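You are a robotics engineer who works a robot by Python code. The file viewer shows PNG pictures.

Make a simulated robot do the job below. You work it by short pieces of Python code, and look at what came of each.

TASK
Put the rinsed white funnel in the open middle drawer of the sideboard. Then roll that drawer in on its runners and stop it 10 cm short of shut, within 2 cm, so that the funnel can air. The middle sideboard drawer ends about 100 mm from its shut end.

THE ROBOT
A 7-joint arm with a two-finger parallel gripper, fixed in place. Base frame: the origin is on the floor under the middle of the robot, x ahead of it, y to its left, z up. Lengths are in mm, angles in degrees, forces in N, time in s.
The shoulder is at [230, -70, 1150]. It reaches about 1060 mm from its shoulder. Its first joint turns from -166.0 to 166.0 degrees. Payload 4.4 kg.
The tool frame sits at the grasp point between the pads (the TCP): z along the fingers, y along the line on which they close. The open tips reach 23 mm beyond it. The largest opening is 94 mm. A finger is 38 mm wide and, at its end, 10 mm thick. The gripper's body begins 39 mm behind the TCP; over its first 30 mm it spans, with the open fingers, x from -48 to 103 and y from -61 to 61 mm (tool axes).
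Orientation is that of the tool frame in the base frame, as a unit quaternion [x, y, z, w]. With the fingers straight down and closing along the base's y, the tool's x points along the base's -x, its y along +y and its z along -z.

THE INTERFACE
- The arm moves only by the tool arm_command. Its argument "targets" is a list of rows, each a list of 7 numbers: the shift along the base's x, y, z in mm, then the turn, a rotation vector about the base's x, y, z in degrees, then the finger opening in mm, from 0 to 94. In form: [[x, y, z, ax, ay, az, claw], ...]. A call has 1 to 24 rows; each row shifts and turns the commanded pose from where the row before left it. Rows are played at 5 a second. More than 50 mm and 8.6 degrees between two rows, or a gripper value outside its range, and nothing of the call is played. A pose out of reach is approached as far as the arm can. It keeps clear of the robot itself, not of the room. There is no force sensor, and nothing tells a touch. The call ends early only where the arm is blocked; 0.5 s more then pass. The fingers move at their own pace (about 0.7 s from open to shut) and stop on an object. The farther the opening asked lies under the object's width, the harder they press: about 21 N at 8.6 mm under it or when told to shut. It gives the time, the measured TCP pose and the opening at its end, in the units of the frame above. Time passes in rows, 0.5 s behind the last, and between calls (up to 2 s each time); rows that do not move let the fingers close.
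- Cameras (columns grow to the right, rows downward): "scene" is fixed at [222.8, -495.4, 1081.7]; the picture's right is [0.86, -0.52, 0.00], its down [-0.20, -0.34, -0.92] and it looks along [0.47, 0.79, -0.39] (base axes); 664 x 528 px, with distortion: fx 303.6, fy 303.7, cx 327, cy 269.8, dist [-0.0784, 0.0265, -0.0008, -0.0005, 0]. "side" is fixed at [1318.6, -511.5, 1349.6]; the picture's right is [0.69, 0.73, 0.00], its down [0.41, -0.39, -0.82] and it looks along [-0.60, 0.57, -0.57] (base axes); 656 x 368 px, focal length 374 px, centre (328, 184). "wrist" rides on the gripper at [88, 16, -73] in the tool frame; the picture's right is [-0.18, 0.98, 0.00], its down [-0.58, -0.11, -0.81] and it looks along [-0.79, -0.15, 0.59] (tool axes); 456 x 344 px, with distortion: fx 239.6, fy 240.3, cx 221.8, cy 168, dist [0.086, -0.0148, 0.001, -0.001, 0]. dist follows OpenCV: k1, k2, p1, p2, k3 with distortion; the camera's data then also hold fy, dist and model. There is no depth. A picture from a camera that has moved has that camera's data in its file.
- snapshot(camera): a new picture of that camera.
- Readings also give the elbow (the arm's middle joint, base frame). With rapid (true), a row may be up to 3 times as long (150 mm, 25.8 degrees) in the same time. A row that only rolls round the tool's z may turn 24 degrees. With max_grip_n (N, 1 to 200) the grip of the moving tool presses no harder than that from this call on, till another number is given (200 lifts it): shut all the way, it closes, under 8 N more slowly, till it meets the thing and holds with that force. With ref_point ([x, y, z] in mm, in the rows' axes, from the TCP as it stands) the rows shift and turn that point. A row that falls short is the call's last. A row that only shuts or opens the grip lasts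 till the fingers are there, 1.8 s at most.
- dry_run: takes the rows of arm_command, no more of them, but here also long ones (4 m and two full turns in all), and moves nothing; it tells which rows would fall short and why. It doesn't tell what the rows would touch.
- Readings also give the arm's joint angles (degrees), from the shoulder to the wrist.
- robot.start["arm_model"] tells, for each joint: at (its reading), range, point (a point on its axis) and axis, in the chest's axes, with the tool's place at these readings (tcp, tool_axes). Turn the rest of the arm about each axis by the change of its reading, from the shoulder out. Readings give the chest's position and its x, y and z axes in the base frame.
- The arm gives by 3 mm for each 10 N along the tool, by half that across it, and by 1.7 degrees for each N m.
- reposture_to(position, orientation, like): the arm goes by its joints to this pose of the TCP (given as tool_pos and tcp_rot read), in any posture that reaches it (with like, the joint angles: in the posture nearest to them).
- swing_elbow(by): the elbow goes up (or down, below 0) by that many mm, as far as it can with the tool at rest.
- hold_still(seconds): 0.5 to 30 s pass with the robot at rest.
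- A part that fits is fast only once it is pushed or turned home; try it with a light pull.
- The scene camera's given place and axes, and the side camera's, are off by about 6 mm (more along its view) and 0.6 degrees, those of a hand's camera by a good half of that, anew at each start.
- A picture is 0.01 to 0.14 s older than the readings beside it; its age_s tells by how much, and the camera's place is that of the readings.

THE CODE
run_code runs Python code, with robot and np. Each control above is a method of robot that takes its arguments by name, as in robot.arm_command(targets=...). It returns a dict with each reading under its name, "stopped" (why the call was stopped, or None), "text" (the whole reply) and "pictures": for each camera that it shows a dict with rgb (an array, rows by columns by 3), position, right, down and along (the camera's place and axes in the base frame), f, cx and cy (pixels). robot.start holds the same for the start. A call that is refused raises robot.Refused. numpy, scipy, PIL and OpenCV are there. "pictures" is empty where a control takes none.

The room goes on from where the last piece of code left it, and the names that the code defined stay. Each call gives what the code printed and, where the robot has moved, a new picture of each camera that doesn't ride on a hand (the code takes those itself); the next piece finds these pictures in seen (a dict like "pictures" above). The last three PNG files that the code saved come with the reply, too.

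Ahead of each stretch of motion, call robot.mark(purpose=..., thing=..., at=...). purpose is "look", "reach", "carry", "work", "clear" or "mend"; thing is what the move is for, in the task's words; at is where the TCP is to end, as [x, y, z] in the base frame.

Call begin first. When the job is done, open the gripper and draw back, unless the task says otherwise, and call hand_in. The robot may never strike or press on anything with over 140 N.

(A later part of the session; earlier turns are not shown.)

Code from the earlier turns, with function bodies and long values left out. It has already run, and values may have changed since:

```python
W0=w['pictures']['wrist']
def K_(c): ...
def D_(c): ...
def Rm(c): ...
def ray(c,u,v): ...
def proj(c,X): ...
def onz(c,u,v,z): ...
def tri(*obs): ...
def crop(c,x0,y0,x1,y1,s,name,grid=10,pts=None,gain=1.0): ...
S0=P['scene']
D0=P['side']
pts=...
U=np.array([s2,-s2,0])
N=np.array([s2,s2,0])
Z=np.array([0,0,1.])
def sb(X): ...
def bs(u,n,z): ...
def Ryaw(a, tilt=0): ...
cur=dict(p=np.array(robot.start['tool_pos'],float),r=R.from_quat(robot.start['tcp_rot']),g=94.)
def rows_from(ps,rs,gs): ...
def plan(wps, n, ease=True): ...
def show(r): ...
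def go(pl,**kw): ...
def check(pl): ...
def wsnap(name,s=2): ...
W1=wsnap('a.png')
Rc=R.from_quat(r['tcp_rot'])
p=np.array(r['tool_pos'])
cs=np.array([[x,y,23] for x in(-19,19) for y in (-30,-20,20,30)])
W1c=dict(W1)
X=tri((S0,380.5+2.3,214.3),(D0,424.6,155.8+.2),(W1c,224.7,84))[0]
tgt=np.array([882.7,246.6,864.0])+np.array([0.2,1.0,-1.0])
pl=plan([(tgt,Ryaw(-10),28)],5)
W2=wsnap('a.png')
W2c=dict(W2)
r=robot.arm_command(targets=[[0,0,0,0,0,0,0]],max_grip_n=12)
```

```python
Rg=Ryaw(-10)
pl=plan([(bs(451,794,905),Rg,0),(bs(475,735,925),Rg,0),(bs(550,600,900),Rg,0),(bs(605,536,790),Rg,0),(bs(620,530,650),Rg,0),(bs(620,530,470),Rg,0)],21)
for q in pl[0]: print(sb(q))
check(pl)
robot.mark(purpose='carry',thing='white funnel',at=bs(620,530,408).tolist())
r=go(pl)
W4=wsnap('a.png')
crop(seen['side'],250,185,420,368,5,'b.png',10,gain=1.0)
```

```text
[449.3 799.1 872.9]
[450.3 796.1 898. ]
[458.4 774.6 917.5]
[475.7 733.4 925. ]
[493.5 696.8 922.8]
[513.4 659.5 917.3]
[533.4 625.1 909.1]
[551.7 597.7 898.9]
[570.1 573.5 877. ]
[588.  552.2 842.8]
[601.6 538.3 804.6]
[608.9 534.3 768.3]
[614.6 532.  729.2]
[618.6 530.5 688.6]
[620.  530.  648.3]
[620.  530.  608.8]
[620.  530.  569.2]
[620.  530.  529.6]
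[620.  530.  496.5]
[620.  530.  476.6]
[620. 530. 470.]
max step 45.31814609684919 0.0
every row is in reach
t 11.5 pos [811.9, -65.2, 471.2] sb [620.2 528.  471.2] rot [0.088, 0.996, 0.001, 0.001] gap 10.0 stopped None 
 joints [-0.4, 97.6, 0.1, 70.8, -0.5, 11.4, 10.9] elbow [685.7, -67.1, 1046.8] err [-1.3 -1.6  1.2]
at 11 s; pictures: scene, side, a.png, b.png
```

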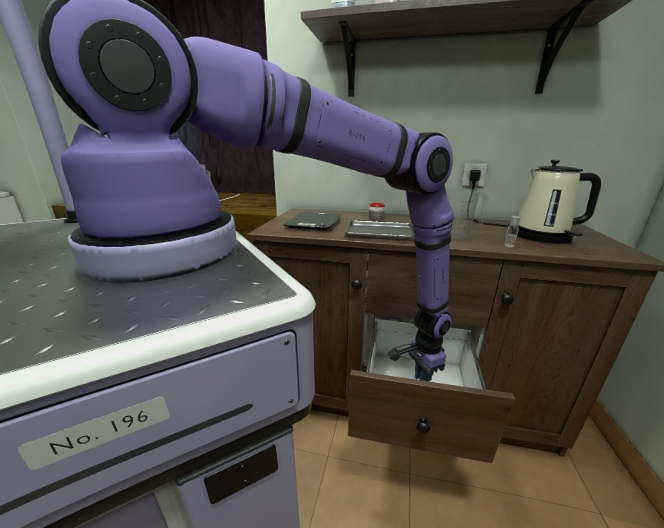

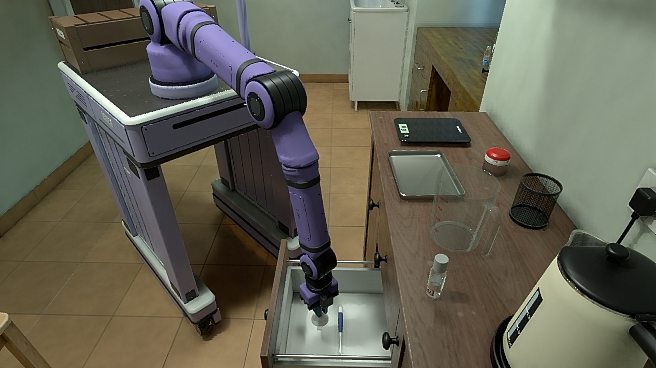

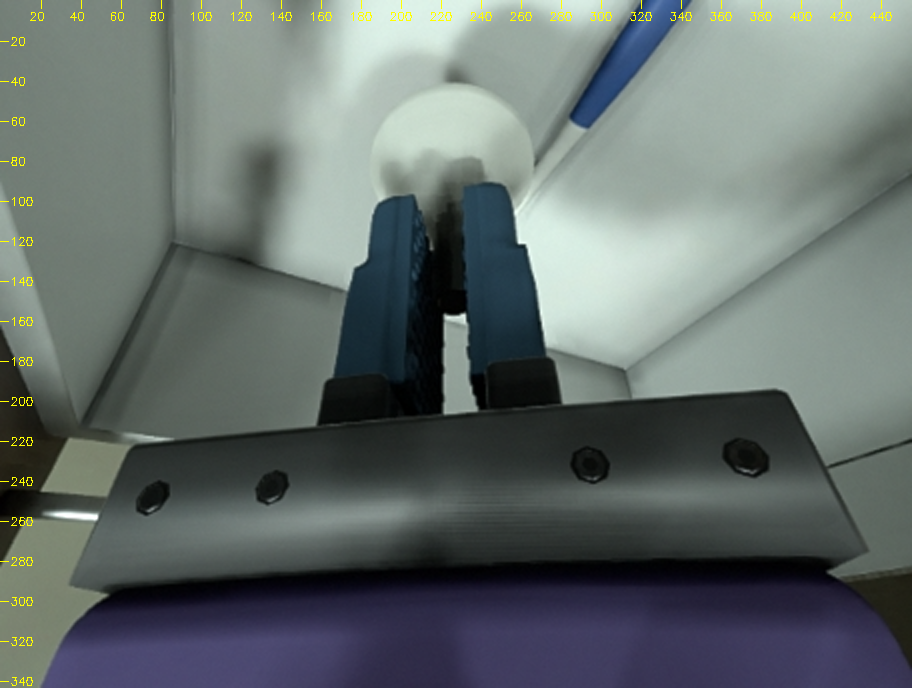

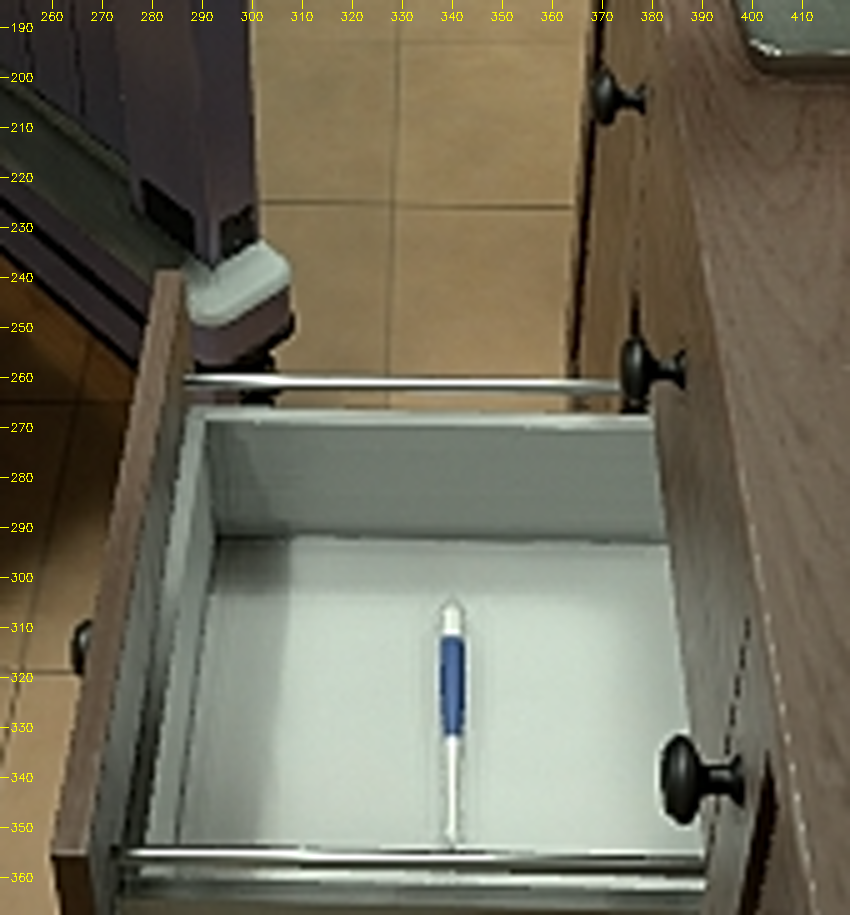

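```python
def wc(W):
    c=dict(W);c['position']=W['position']-3.0*W['right'];return c
W4c,W0c=wc(W4),wc(W0)
for nm,o in {'BR':[(S0,459+2.3,364),(W0c,216.5,79),(W4c,312.5,184)],'BRw':[(W0c,216.5,79),(W4c,312.5,184)],'BRs':[(S0,459+2.3,364),(W4c,312.5,184)],
 'FR':[(W0c,133,28),(W4c,87,120.5)],
 'pen':[(D0,340,331.5),(W0c,201,16.5),(W4c,289,61)],'penw':[(W0c,201,16.5),(W4c,289,61)],'pend':[(D0,340,331.5),(W4c,289,61)]}.items():
    X,e=tri(*o);print(nm,sb(X),e)
# funnel mouth relative to TCP, from its apparent size
print(tri((wc(W1),224.3,38.5),(wc(W2),227,80.5)))
for k,o in pts.items():
    o2=[(W0c,u,v) if c is W0 else ((c,u+2.3,v) if c is S0 else (c,u,v)) for c,u,v in o]
    X,e=tri(*o2);print(k,sb(X),e)
crop(seen['side'],280,270,370,350,10,'b.png',10,gain=1.0)
```

```text
BR [770.8 745.6 346.7] [3.9, 2.4, 3.4]
BRw [768.5 744.  346.6] [2.1, 2.1]
BRs [776.7 757.3 338.8] [1.8, 1.8]
FR [781.8 430.7 333.3] [0.3, 0.3]
pen [621.1 589.1 348.4] [0.7, 1.1, 1.3]
penw [620.8 589.3 348.9] [1.1, 1.1]
pend [620.3 589.2 347.5] [0.7, 0.7]
(array([885.7, 246.6, 797.4]), [0.2, 0.2])
kL [397.2 675.3 660.7] [2.2, 1.5, 1.9]
kT [621.3 675.1 662.2] [1.9, 1.1, 1.3]
kR [846.3 675.  660.8] [3.4, 2.4, 1.7]
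kM [622.1 375.7 427. ] [1.2, 1.2]
fLf [427.3 400.7 539.1] [0.5, 0.5]
fLb [426.9 415.8 539.9] [1.2, 1.2]
fRf [815.3 401.6 541.1] [1.6, 1.4, 1.7]
fRb [815.4 417.4 540.8] [2.1, 1.1, 2.5]
floorBR [770.4 742.2 351.4] [2.3, 2.3]
trayFR [560.7 729.2 815.9] [1.3, 2.7, 3.1]
trayBR [553.6 877.6 817.9] [2.7, 1.6, 2.8]
trayFL [348.7 716.9 816.4] [0.5, 2.2, 2.5]
trayBL [341.  868.9 815.3] [1.5, 1.3, 2.2]
tab [482.6 797.7 805.6] [2.6, 0.9, 2.3]
pen_b [621.9 588.9 349.3] [0.4, 0.4]
at 11 s; pictures: b.png
```

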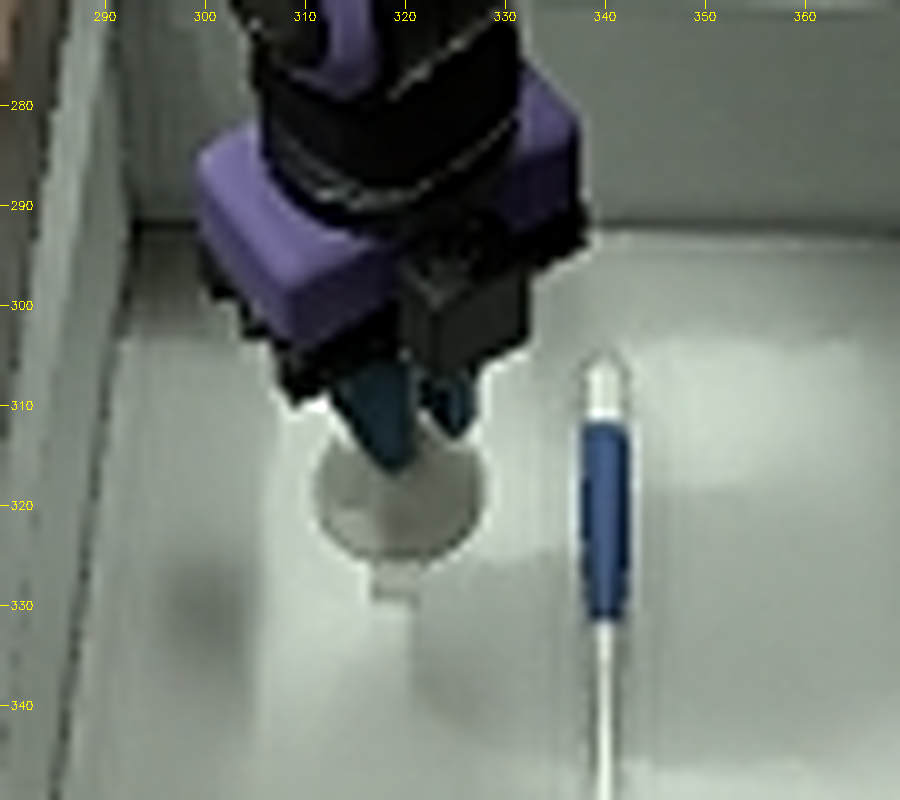

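```python
robot.mark(purpose='carry',thing='white funnel',at=bs(620,528,404).tolist())
pl=plan([(bs(620,530,409),Rg,0)],5)
r=go(pl)
W5=wsnap('a.png')
crop(W5,250,40,456,230,5,'b.png',10)
crop(W4,250,0,456,190,5,'c.png',10)
```

```text
t 12.8 pos [812.6, -63.7, 410.8] sb [619.6 529.6 410.8] rot [0.088, 0.996, 0.001, 0.001] gap 10.0 stopped None 
 joints [-0.5, 106.3, 0.1, 59.0, -0.4, 14.7, 10.9] elbow [664.3, -68.7, 976.1] err [-0.6 -0.1  1.8]
at 13 s; pictures: scene, side, a.png, b.png, c.png
```

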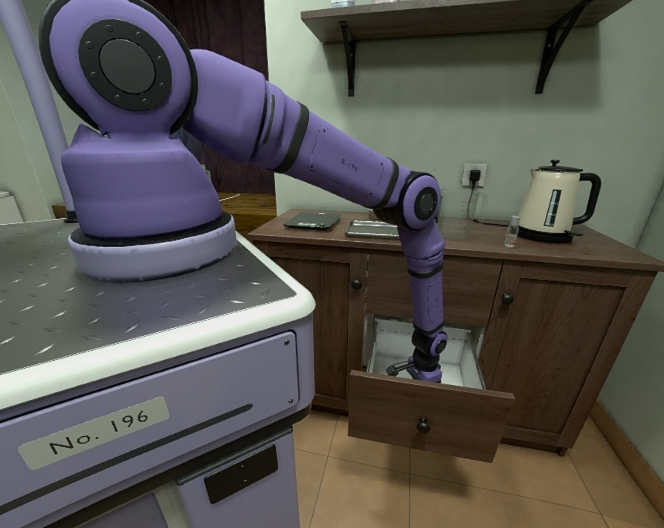

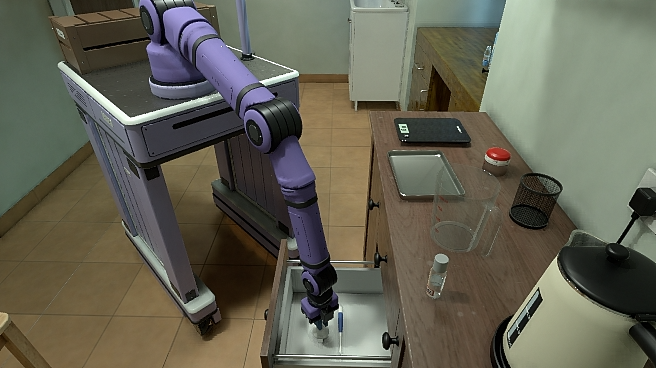

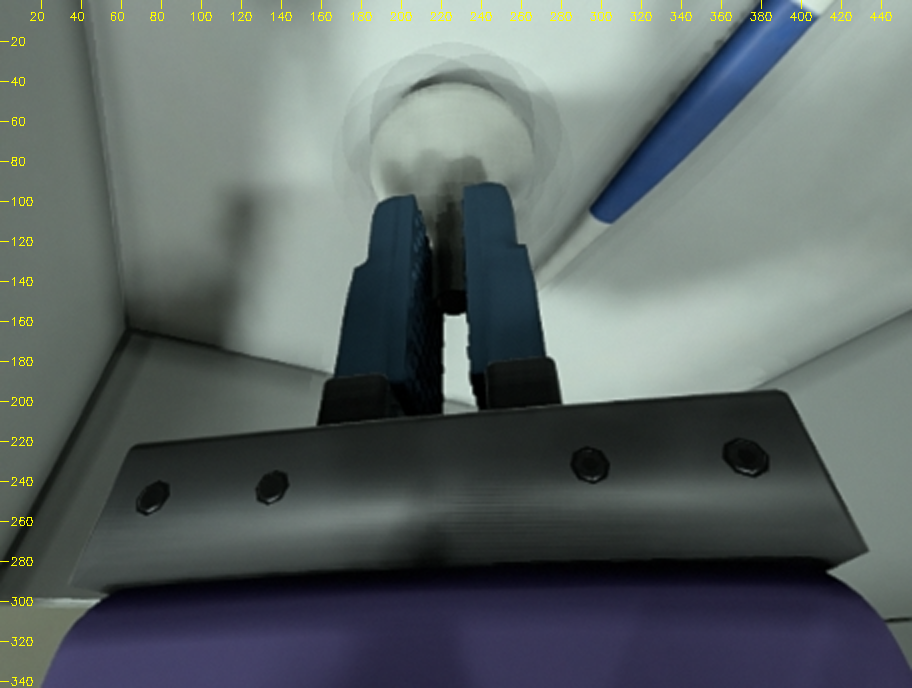

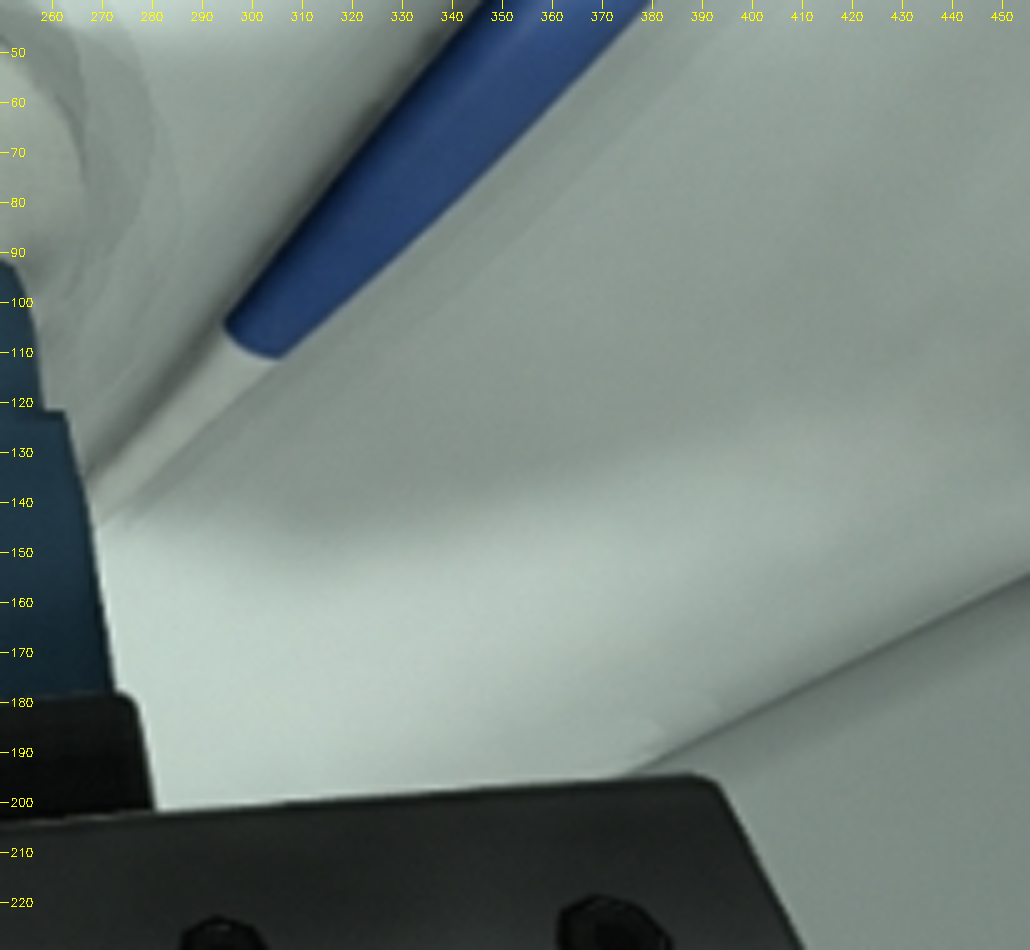

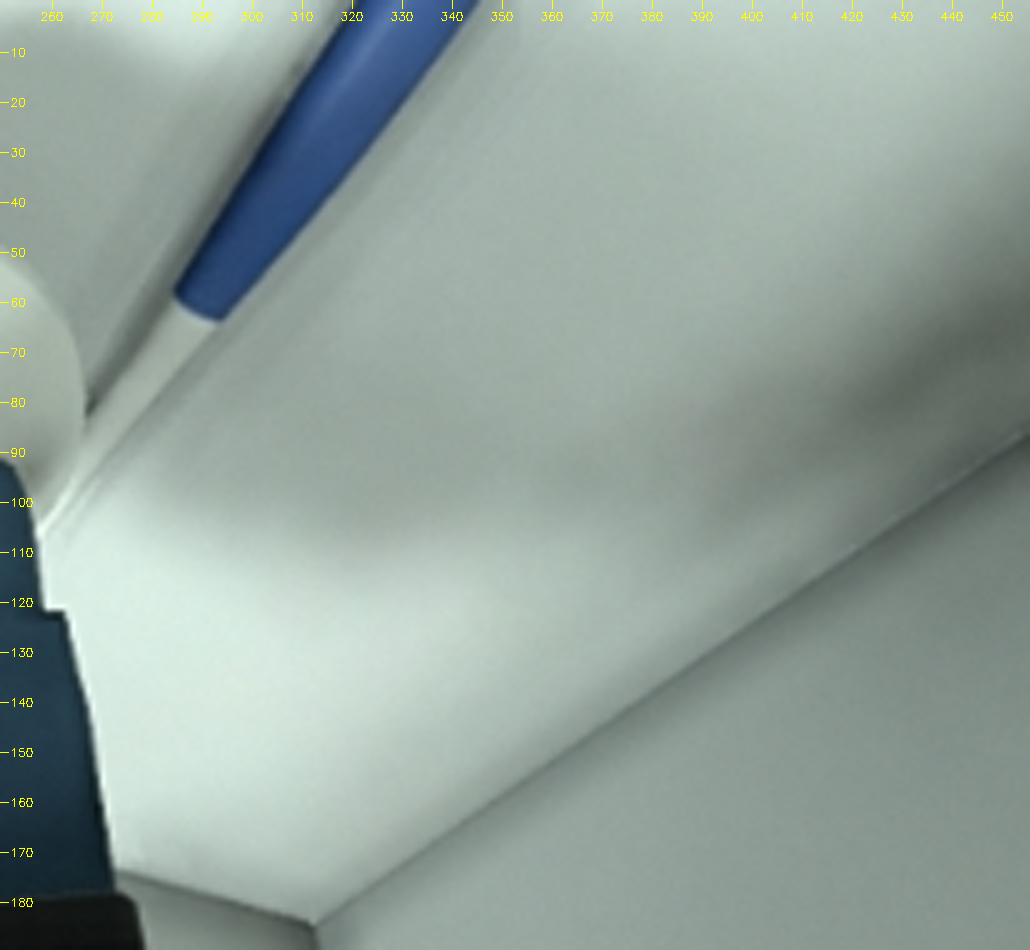

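```python
W5c=wc(W5)
print('pen',[ (sb(X),e) for X,e in [tri((W4c,289.3,60.8),(W5c,300,107.7))]])
print('FR',[ (sb(X),e) for X,e in [tri((W4c,87,120.5),(W5c,63.5,163.5))]])
for z in (332,336,340,344,348):
    print(z,'back edge n',sb(onz(W4c,456,86,z))[1],sb(onz(W4c,312.5,184,z))[1],'|',sb(onz(W5c,456,154.3,z))[1],sb(onz(W5c,380,191.5,z))[1],
     ' right edge u',sb(onz(W4c,170,144.5,z))[0],sb(onz(W5c,160,185,z))[0])
# tray floor by the same two-view method: funnel's near rim and tab corners
print(tri((wc(W1),200.5,76),(wc(W2),197.5,119.5)),tri((wc(W1),214.5,82.3),(wc(W2),215.5,126)))
crop(W5,160,10,300,110,7,'a.png',10)
crop(W2,160,20,300,160,7,'b.png',10)
```

```text
pen [(array([622.4, 591.9, 342.8]), [0.8, 0.8])]
FR [(array([774.2, 431.3, 339.5]), [0.9, 0.9])]
332 back edge n 763.3037859807458 763.0578839937084 | 768.4255607023265 767.7505063192741  right edge u 783.983775055312 788.268065835284
336 back edge n 758.1528008341155 757.9115342325982 | 761.0819952677072 760.4247534034206  right edge u 779.3762203782801 781.7147617214839
340 back edge n 753.0018156874852 752.7651844714883 | 753.738429833088 753.099000487567  right edge u 774.7686657012483 775.1614576076837
344 back edge n 747.8508305408549 747.618834710378 | 746.3948643984687 745.7732475717135  right edge u 770.1611110242164 768.6081534938837
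348 back edge n 742.6998453942244 742.4724849492679 | 739.0512989638495 738.4474946558598  right edge u 765.5535563471847 762.0548493800836
(array([908.4, 214.7, 798.4]), [0.1, 0.1]) (array([918.5, 225. , 799.3]), [0.5, 0.5])
at 13 s; pictures: a.png, b.png
```

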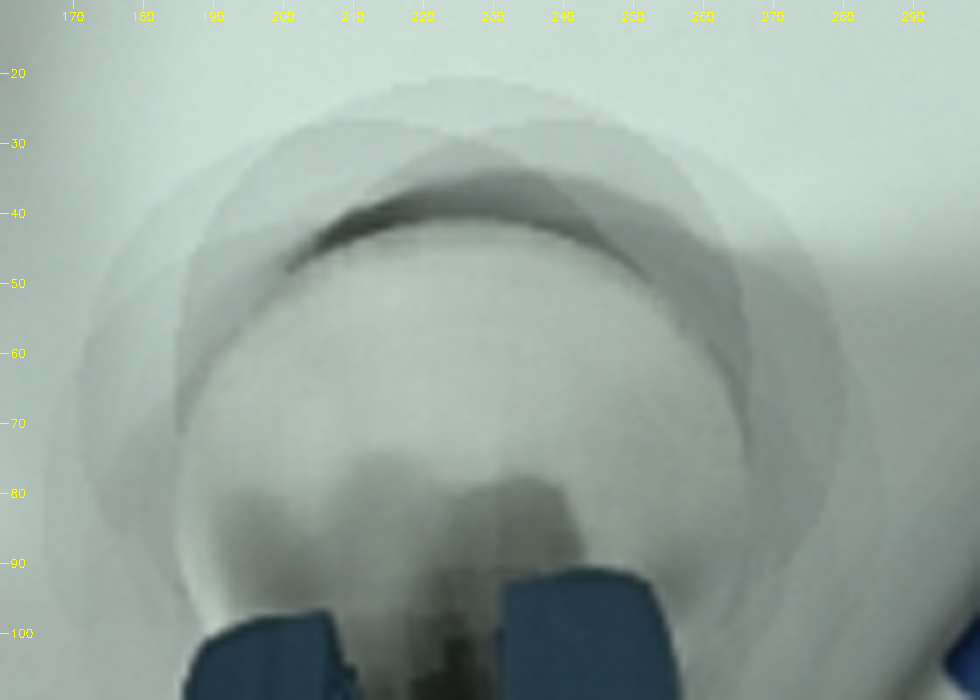

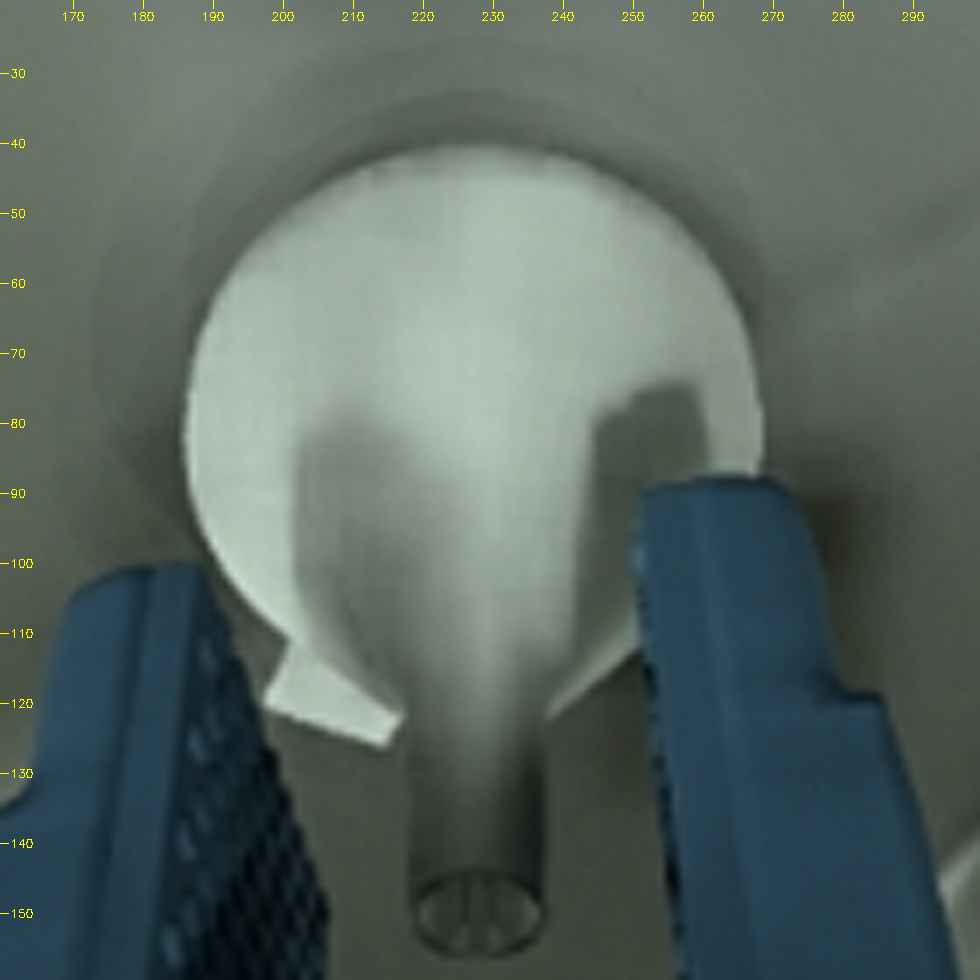

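```python
robot.mark(purpose='carry',thing='white funnel',at=bs(620,529.6,404).tolist())
p0=cur['p'].copy()
r=go(([p0-4.5*Z,p0-7*Z],[Rg,Rg],[0,0]))
robot.mark(purpose='clear',thing='white funnel',at=bs(620,529.6,404).tolist())
r=go(([cur['p']],[Rg],[36]))
W6=wsnap('a.png')
Rk=Ryaw(45,40)
print(Rk.as_matrix().T@np.array([U,N,Z]).T)
plK=plan([(bs(620,530,480),Rg,40),(bs(620,515,570),Ryaw(0,3),48),(bs(620,440,612),Ryaw(20,15),56),(bs(621,360,595),Ryaw(36,28),60),(bs(621,318,530),Ryaw(45,38),60),(bs(621,320,478),Rk,60)],19)
for q in plK[0]: print(sb(q))
check(plK)
full=(plK[0]+[bs(621,363,427),bs(621,563,427)],plK[1]+[Rk,Rk],plK[2]+[60,60])
check(full)
```

```text
t 13.6 pos [811.4, -63.6, 403.6] sb [618.7 528.8 403.6] rot [0.088, 0.996, 0.001, 0.001] gap 10.0 stopped None 
 joints [-0.6, 107.5, 0.1, 57.3, -0.3, 15.2, 10.9] elbow [663.1, -64.1, 969.4] err [-1.8  0.   1.6]
t 14.2 pos [811.8, -63.6, 403.4] sb [619.  529.1 403.4] rot [0.088, 0.996, 0.001, 0.0] gap 35.9 stopped None 
 joints [-0.5, 107.5, 0.2, 57.1, -0.3, 15.3, 10.9] elbow [663.1, -64.1, 969.4] err [-1.4  0.   1.4]
[[ 0.  -0.8 -0.6]
 [-1.  -0.  -0. ]
 [-0.   0.6 -0.8]]
[620.  530.  408.8]
[620.  530.  429.3]
[620.  530.  463.2]
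[620.  529.3 498.3]
[620.  524.2 536.7]
[620.  516.5 566.6]
[620.  505.2 583.2]
[620.  487.2 597.2]
[620.  465.4 607.4]
[620.  443.3 611.9]
[620.1 421.4 610.9]
[620.5 397.7 606.9]
[620.9 374.4 600.5]
[621.  352.8 590.6]
[621.  329.4 562.9]
[621. 318. 529.]
[621.  318.4 501.6]
[621.  319.4 484. ]
[621. 320. 478.]
max step 38.78866169546876 5.85759811698666
every row is in reach
max step 200.0 5.85759811698666
every row is in reach
at 14 s; pictures: scene, side, a.png
```

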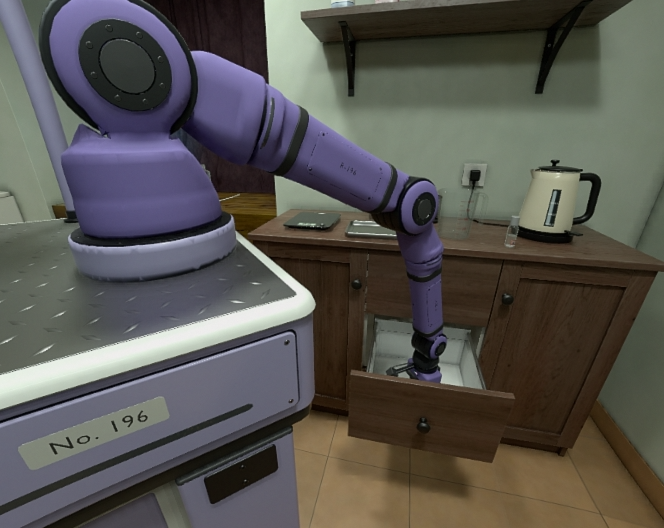

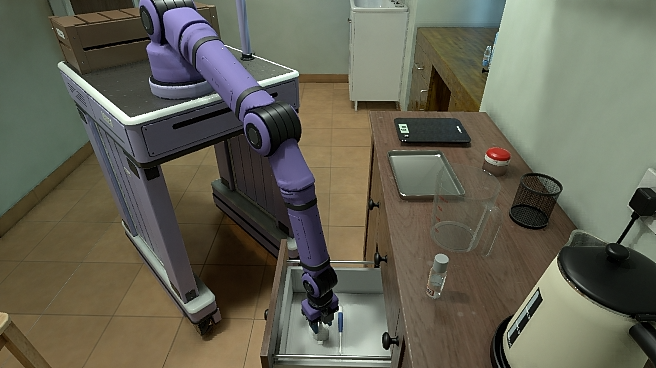

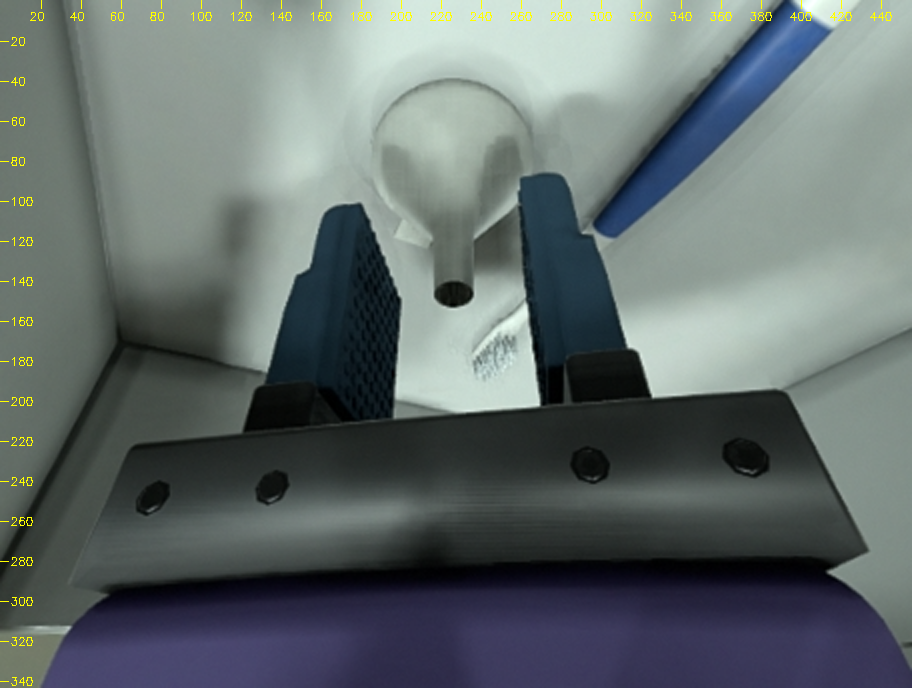

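```python
print('cart foot',onz(D0,207,335,0),'cart corner',tri((S0,314,300),(D0,130,122)))
# split only for the marks: the first rows draw back, the rest reach for the knob
robot.mark(purpose='reach',thing='middle drawer knob',at=bs(621,363,427).tolist())
r=go(plK)
W7=wsnap('a.png')
print(proj(wc(W7),[bs(622,376,427),bs(622,401,427)]))
```

```text
cart foot [ 339.3 -251.     0. ] cart corner (array([ 342.2, -276.1,  941.7]), [2.4, 2.4])
t 18.7 pos [665.5, -213.8, 477.9] sb [621.8 319.4 477.9] rot [-0.36, 0.868, 0.132, 0.316] gap 60.4 stopped None 
 joints [44.3, 101.0, 11.1, 90.4, -72.0, -30.9, -22.5] elbow [555.0, -377.5, 1021.6] err [ 0.1 -1.  -0.1]
[[227.1  80.7]
 [230.7  89.7]]
at 19 s; pictures: scene, side, a.png
```

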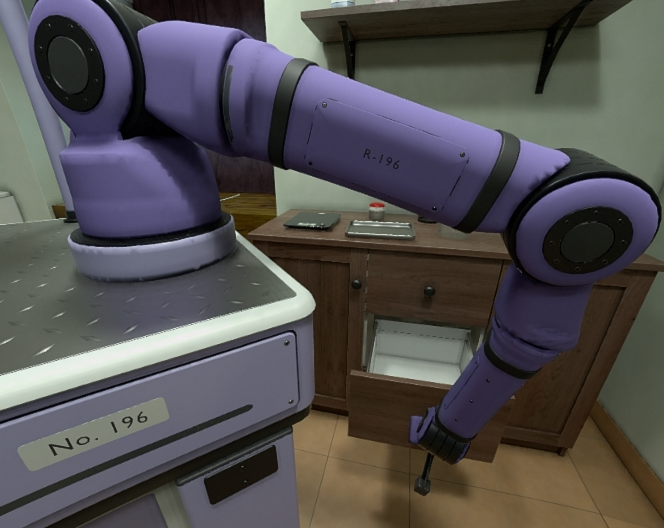

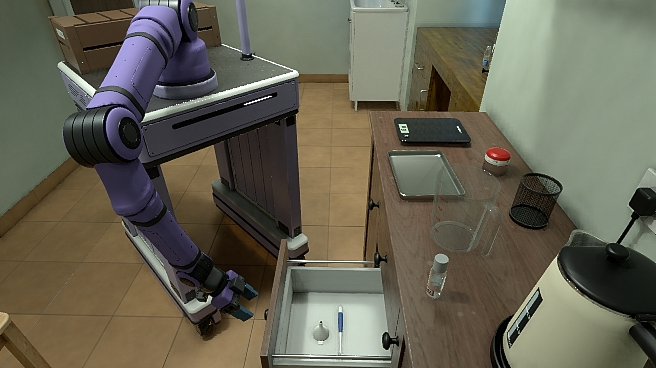

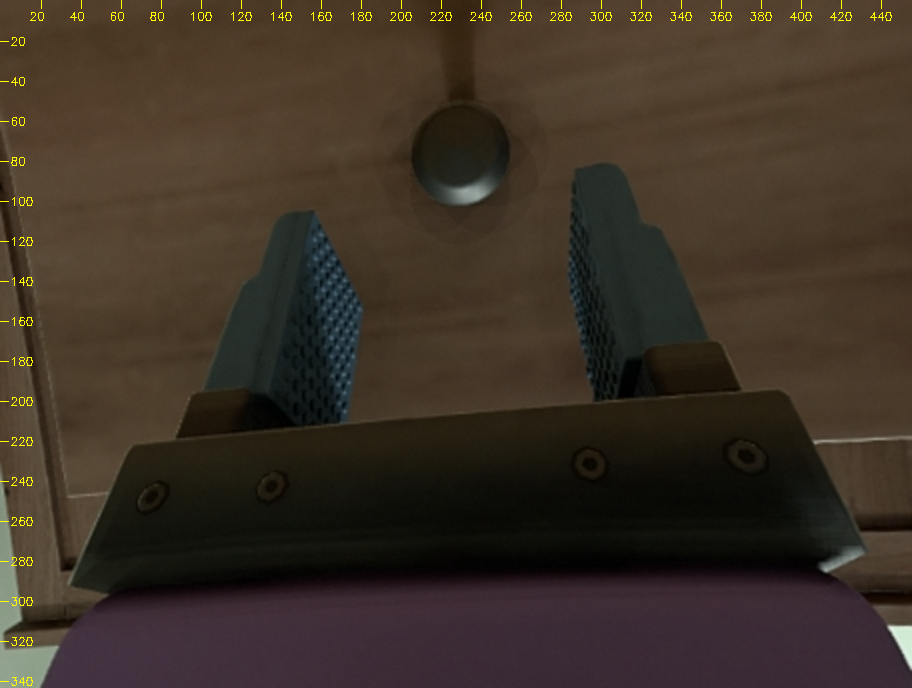

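```python
W7c=wc(W7)
X,e=tri((S0,423+2.3,427),(D0,266.5,314),(W7c,229.7,76));print('knob',sb(X),e)
X2,e=tri((D0,266.5,314),(W7c,229.7,76));print('knob',sb(X2),e)
def onn(c,u,v,n):
    o,d=ray(c,u,v);return sb(o+d*(n-o@N)/(d@N))
print('dia',onn(W7c,205.5,77,376)-onn(W7c,254.3,75,376), onn(W7c,229.7,76,376))
# face plane of the cabinet: bottom corners of the top drawer's front, and top corners
for nm,o in {'topdrawer BR':[(S0,485+2.3,326),(W0c,197,116)],'topdrawer BL':[(S0,365+2.3,312.5),(W0c,284.5,9)]}.items():
    Y,e=tri(*o);print(nm,sb(Y),e)
print('front corner',sb(tri((S0,514.5+2.3,398),(D0,260,355.3),(W0c,102,68),(W7c,32.5,248))[0]))
crop(seen['side'],250,230,410,368,6,'a.png',10,gain=1.3)
```

```text
knob [621.  375.8 425.3] [1.9, 1.4, 1.5]
knob [620.4 374.6 424.2] [0.8, 0.8]
dia [33.6  0.  -4.2] [619.8 376.  424.2]
topdrawer BR [807.6 692.6 551.1] [1.1, 1.1]
topdrawer BL [428.4 705.9 541.8] [1.4, 1.4]
front corner [815.6 401.4 540.9]
at 19 s; pictures: a.png
```

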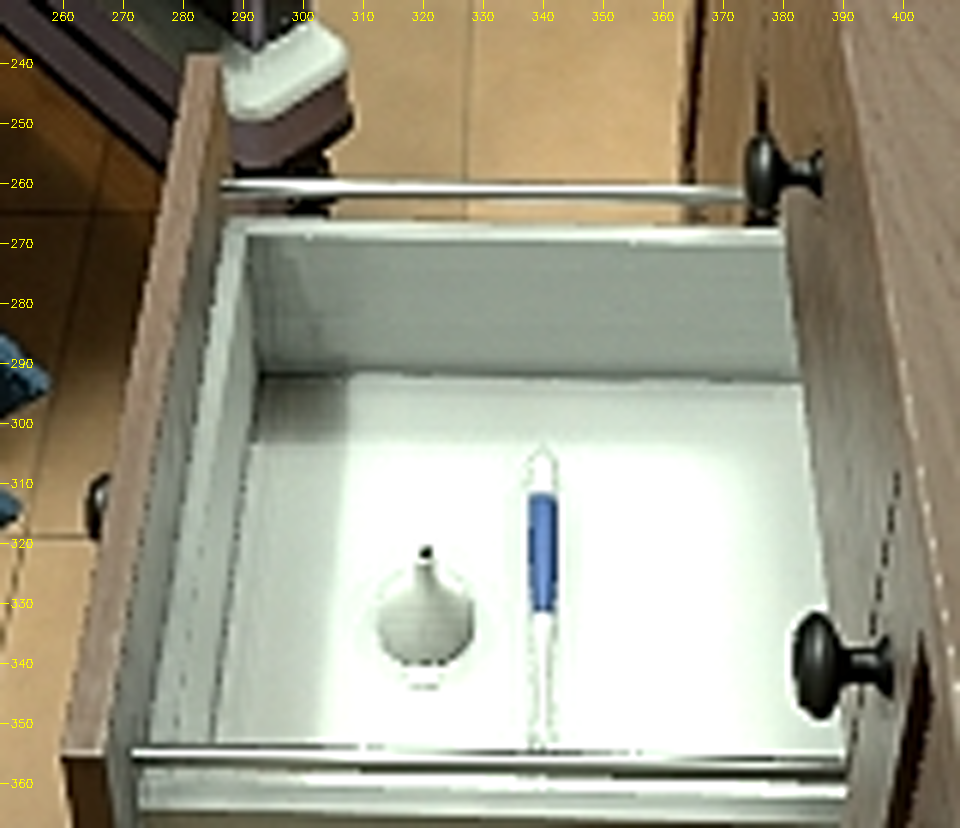

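```python
robot.mark(purpose='reach',thing='middle drawer knob',at=bs(620.5,364,428).tolist())
r=go(plan([(bs(620,364.5,428),Rk,54)],5))
W8=wsnap('a.png')
print(proj(wc(W8),[bs(620.4,375.5,424.5)]))
```

```text
t 20.0 pos [695.6, -181.0, 429.8] sb [619.8 363.9 429.8] rot [-0.356, 0.869, 0.134, 0.316] gap 54.6 stopped None 
 joints [40.3, 107.5, 13.4, 80.9, -72.6, -28.8, -18.5] elbow [564.5, -342.9, 972.4] err [-0.5 -0.3  1.8]
[[226.1 145.7]]
at 20 s; pictures: scene, side, a.png
```

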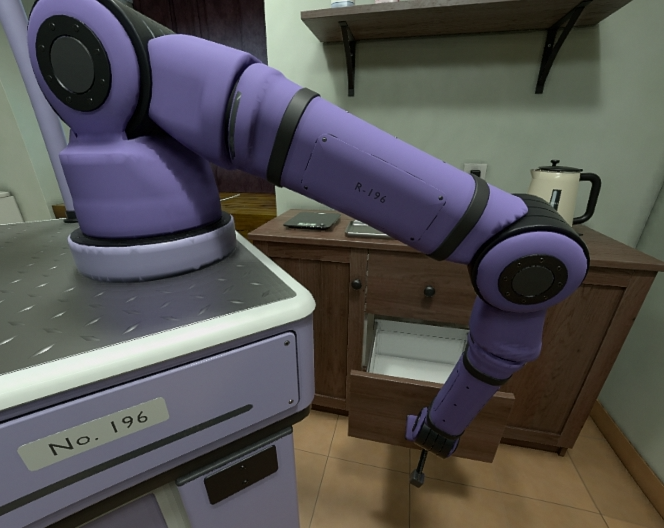

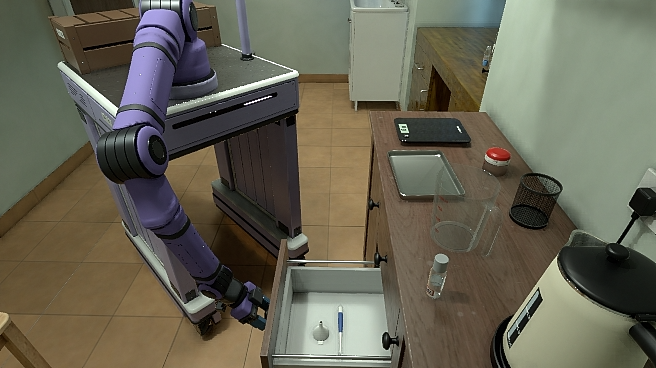

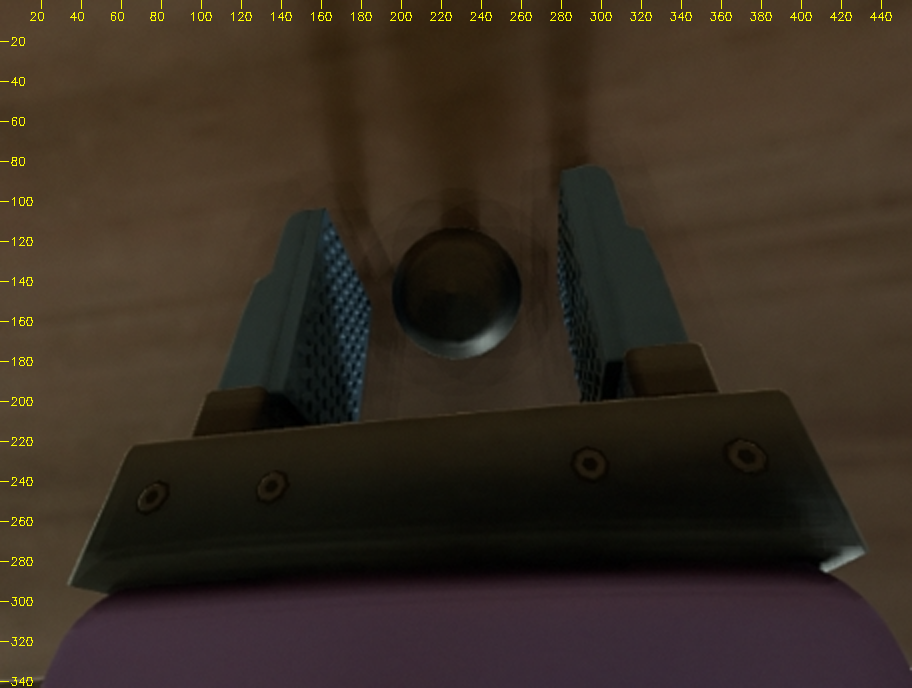

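```python
robot.mark(purpose='reach',thing='middle drawer knob',at=bs(620,364,429).tolist())
r=go(([cur['p']],[Rk],[0]),max_grip_n=30)
Wg=wsnap('b.png')
assert 28<r['finger_gap']<37
robot.mark(purpose='work',thing='middle drawer',at=bs(620,564,429).tolist())
n=15;t=np.arange(1,n+1)/n;s=(1-np.cos(np.pi*t))/2
p0=cur['p'].copy()
r=go(([p0+200.5*x*N for x in s],[Rk]*n,[0]*n))
W9=wsnap('a.png')
```

```text
t 21.0 pos [695.6, -181.1, 429.7] sb [619.9 363.8 429.7] rot [-0.358, 0.868, 0.13, 0.318] gap 34.2 stopped None 
 joints [40.3, 107.5, 13.3, 81.0, -72.0, -29.1, -19.4] elbow [564.5, -342.9, 972.4] err [-0.5 -0.4  1.7]
t 24.3 pos [835.3, -40.9, 429.7] sb [619.6 561.7 429.7] rot [-0.358, 0.87, 0.131, 0.314] gap 34.2 stopped None 
 joints [24.0, 111.1, 24.6, 65.5, -69.3, -17.4, -10.3] elbow [623.3, -226.7, 947.5] err [-2.6 -2.   1.7]
at 24 s; pictures: scene, side, b.png, a.png
```

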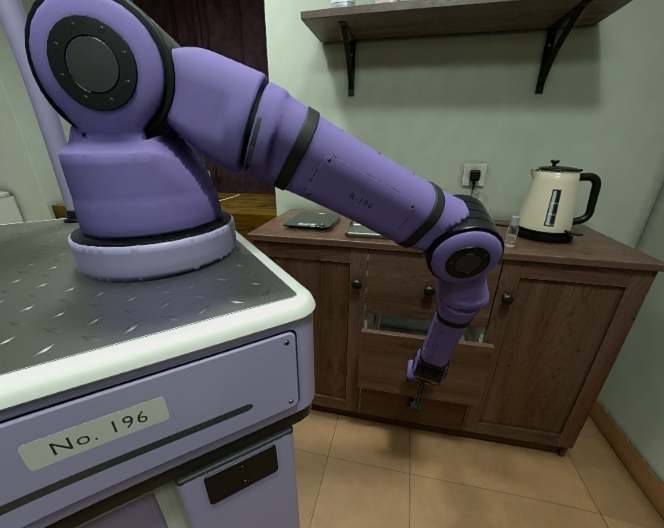

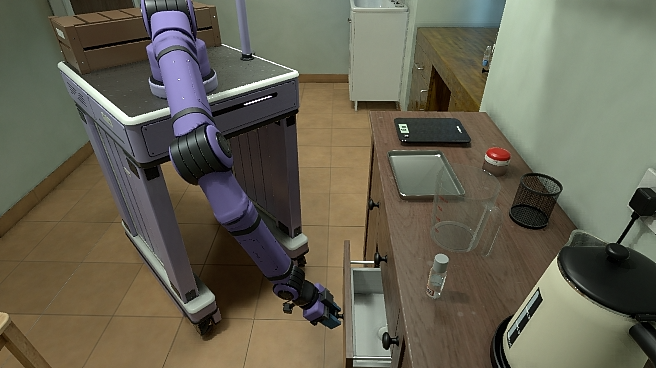

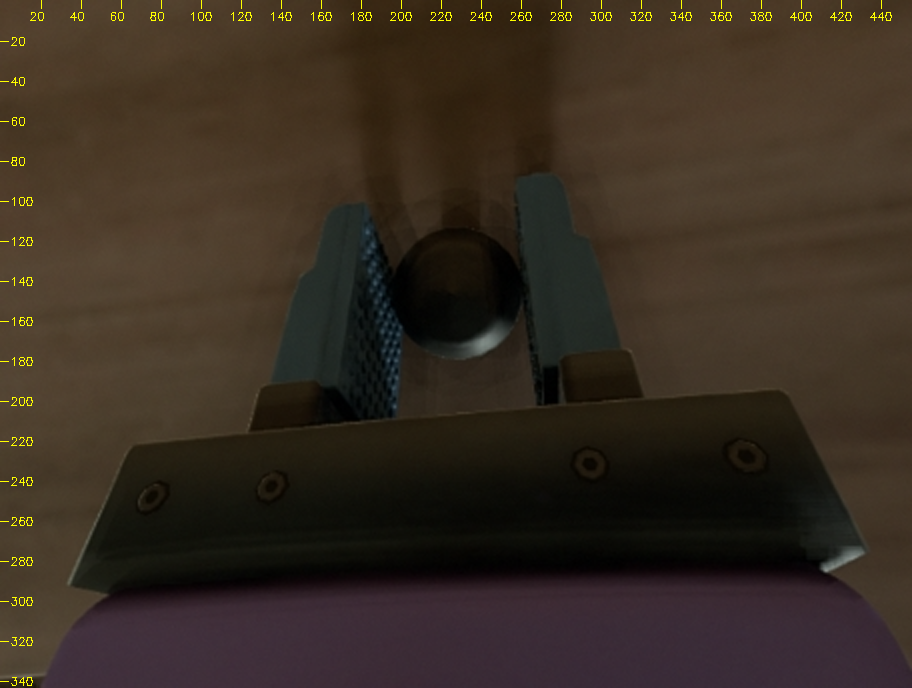

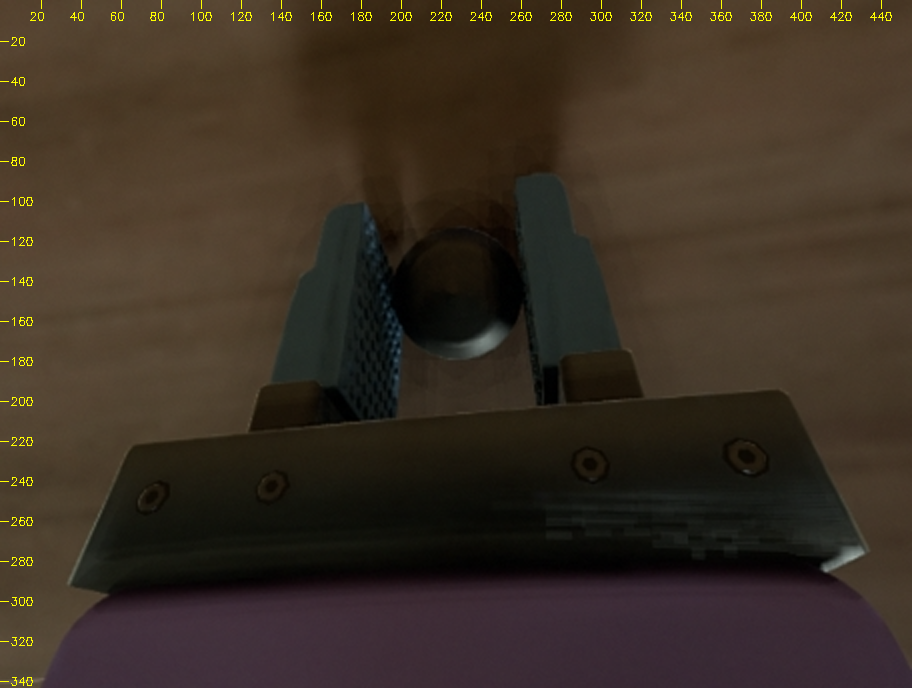

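```python
S9,D9=seen['scene'],seen['side']
def corners(n): return [bs(427.3,n,540),bs(427.3,n+16,540),bs(815.3,n,541),bs(815.3,n+16,541)]
crop(D9,320,230,410,368,7,'a.png',10,gain=1.4,pts=proj(D9,corners(599)+corners(701)))
crop(S9,345,290,525,430,6,'b.png',10,gain=1.6,pts=proj(S9,corners(599)+corners(701))-[2.3,0])
```

```text
at 24 s; pictures: a.png, b.png
```

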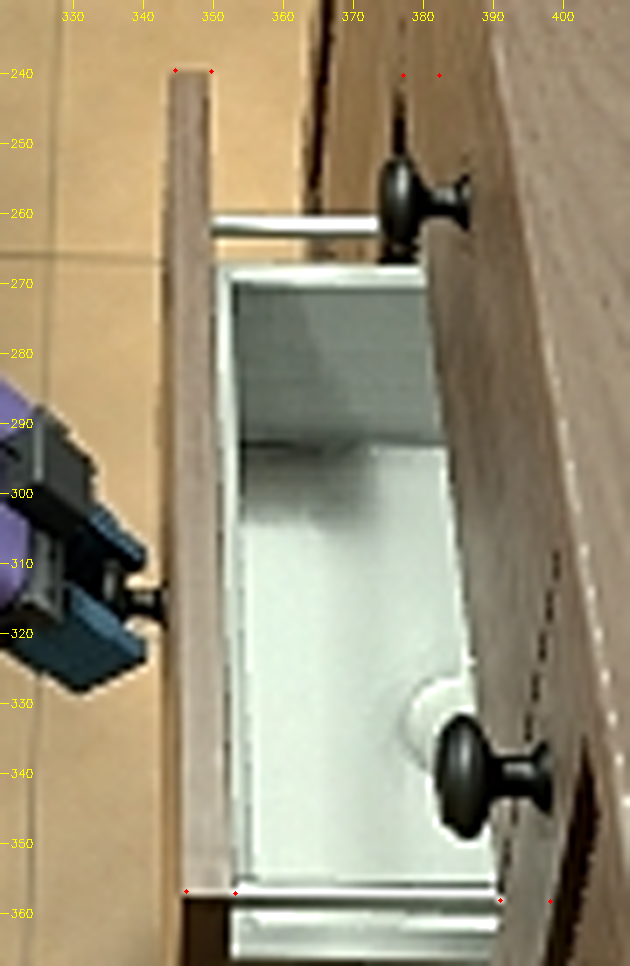

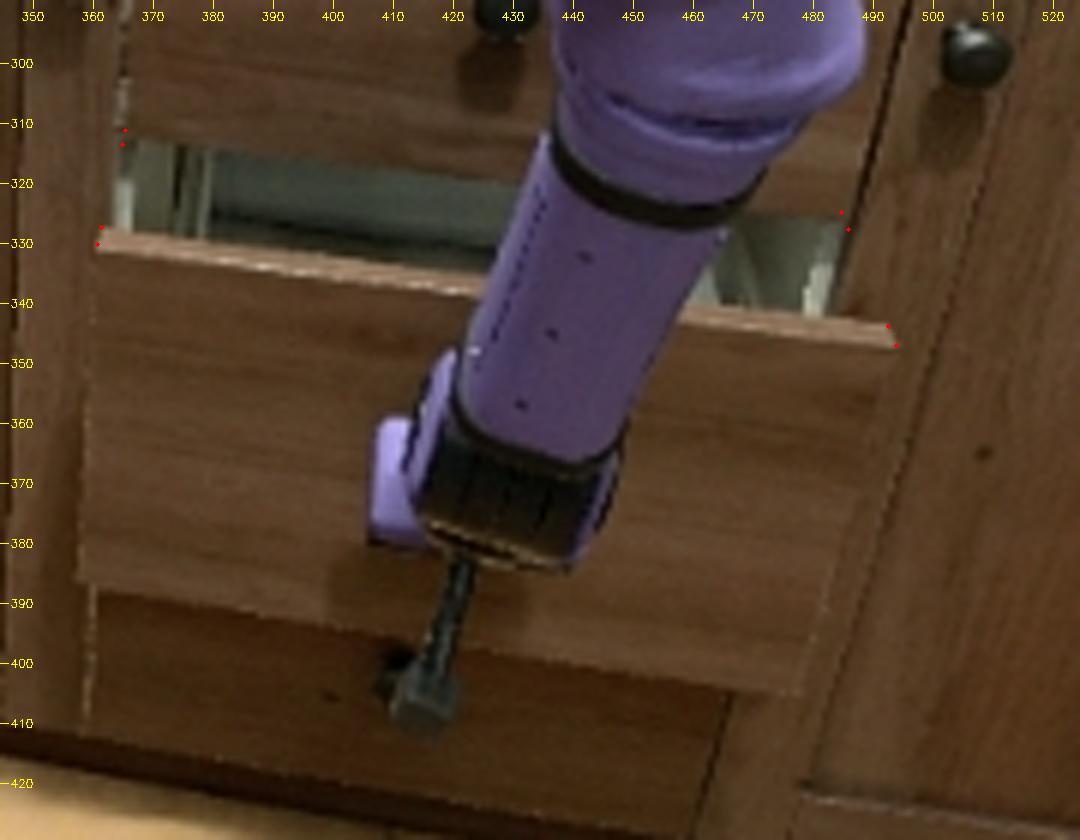

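```python
end=bs(620,450,540)
robot.mark(purpose='clear',thing='middle drawer',at=end.tolist())
p0=cur['p'].copy()
pl=plan([(end,Rk,94)],7)
pl=([p0,p0]+pl[0],[Rk,Rk]+pl[1],[70,70]+[94]*7)
r=go(pl)
W10=wsnap('c.png')
Sx=robot.snapshot(camera='scene')['pictures']['scene'];Dx=robot.snapshot(camera='side')['pictures']['side']
crop(Dx,320,230,410,368,7,'a.png',10,gain=1.2,pts=proj(Dx,corners(601)+corners(701)))
crop(Sx,345,290,525,430,6,'b.png',10,gain=1.6,pts=proj(Sx,corners(601)+corners(701))-[2.3,0])
```

```text
t 27.0 pos [755.2, -121.4, 540.5] sb [619.8 448.2 540.5] rot [-0.357, 0.87, 0.13, 0.314] gap 93.8 stopped None 
 joints [32.2, 93.9, 16.0, 94.4, -56.1, -28.1, -24.8] elbow [628.3, -307.8, 1077.7] err [-1.4 -1.2  0.5]
at 27 s; pictures: scene, side, c.png, a.png, b.png
```

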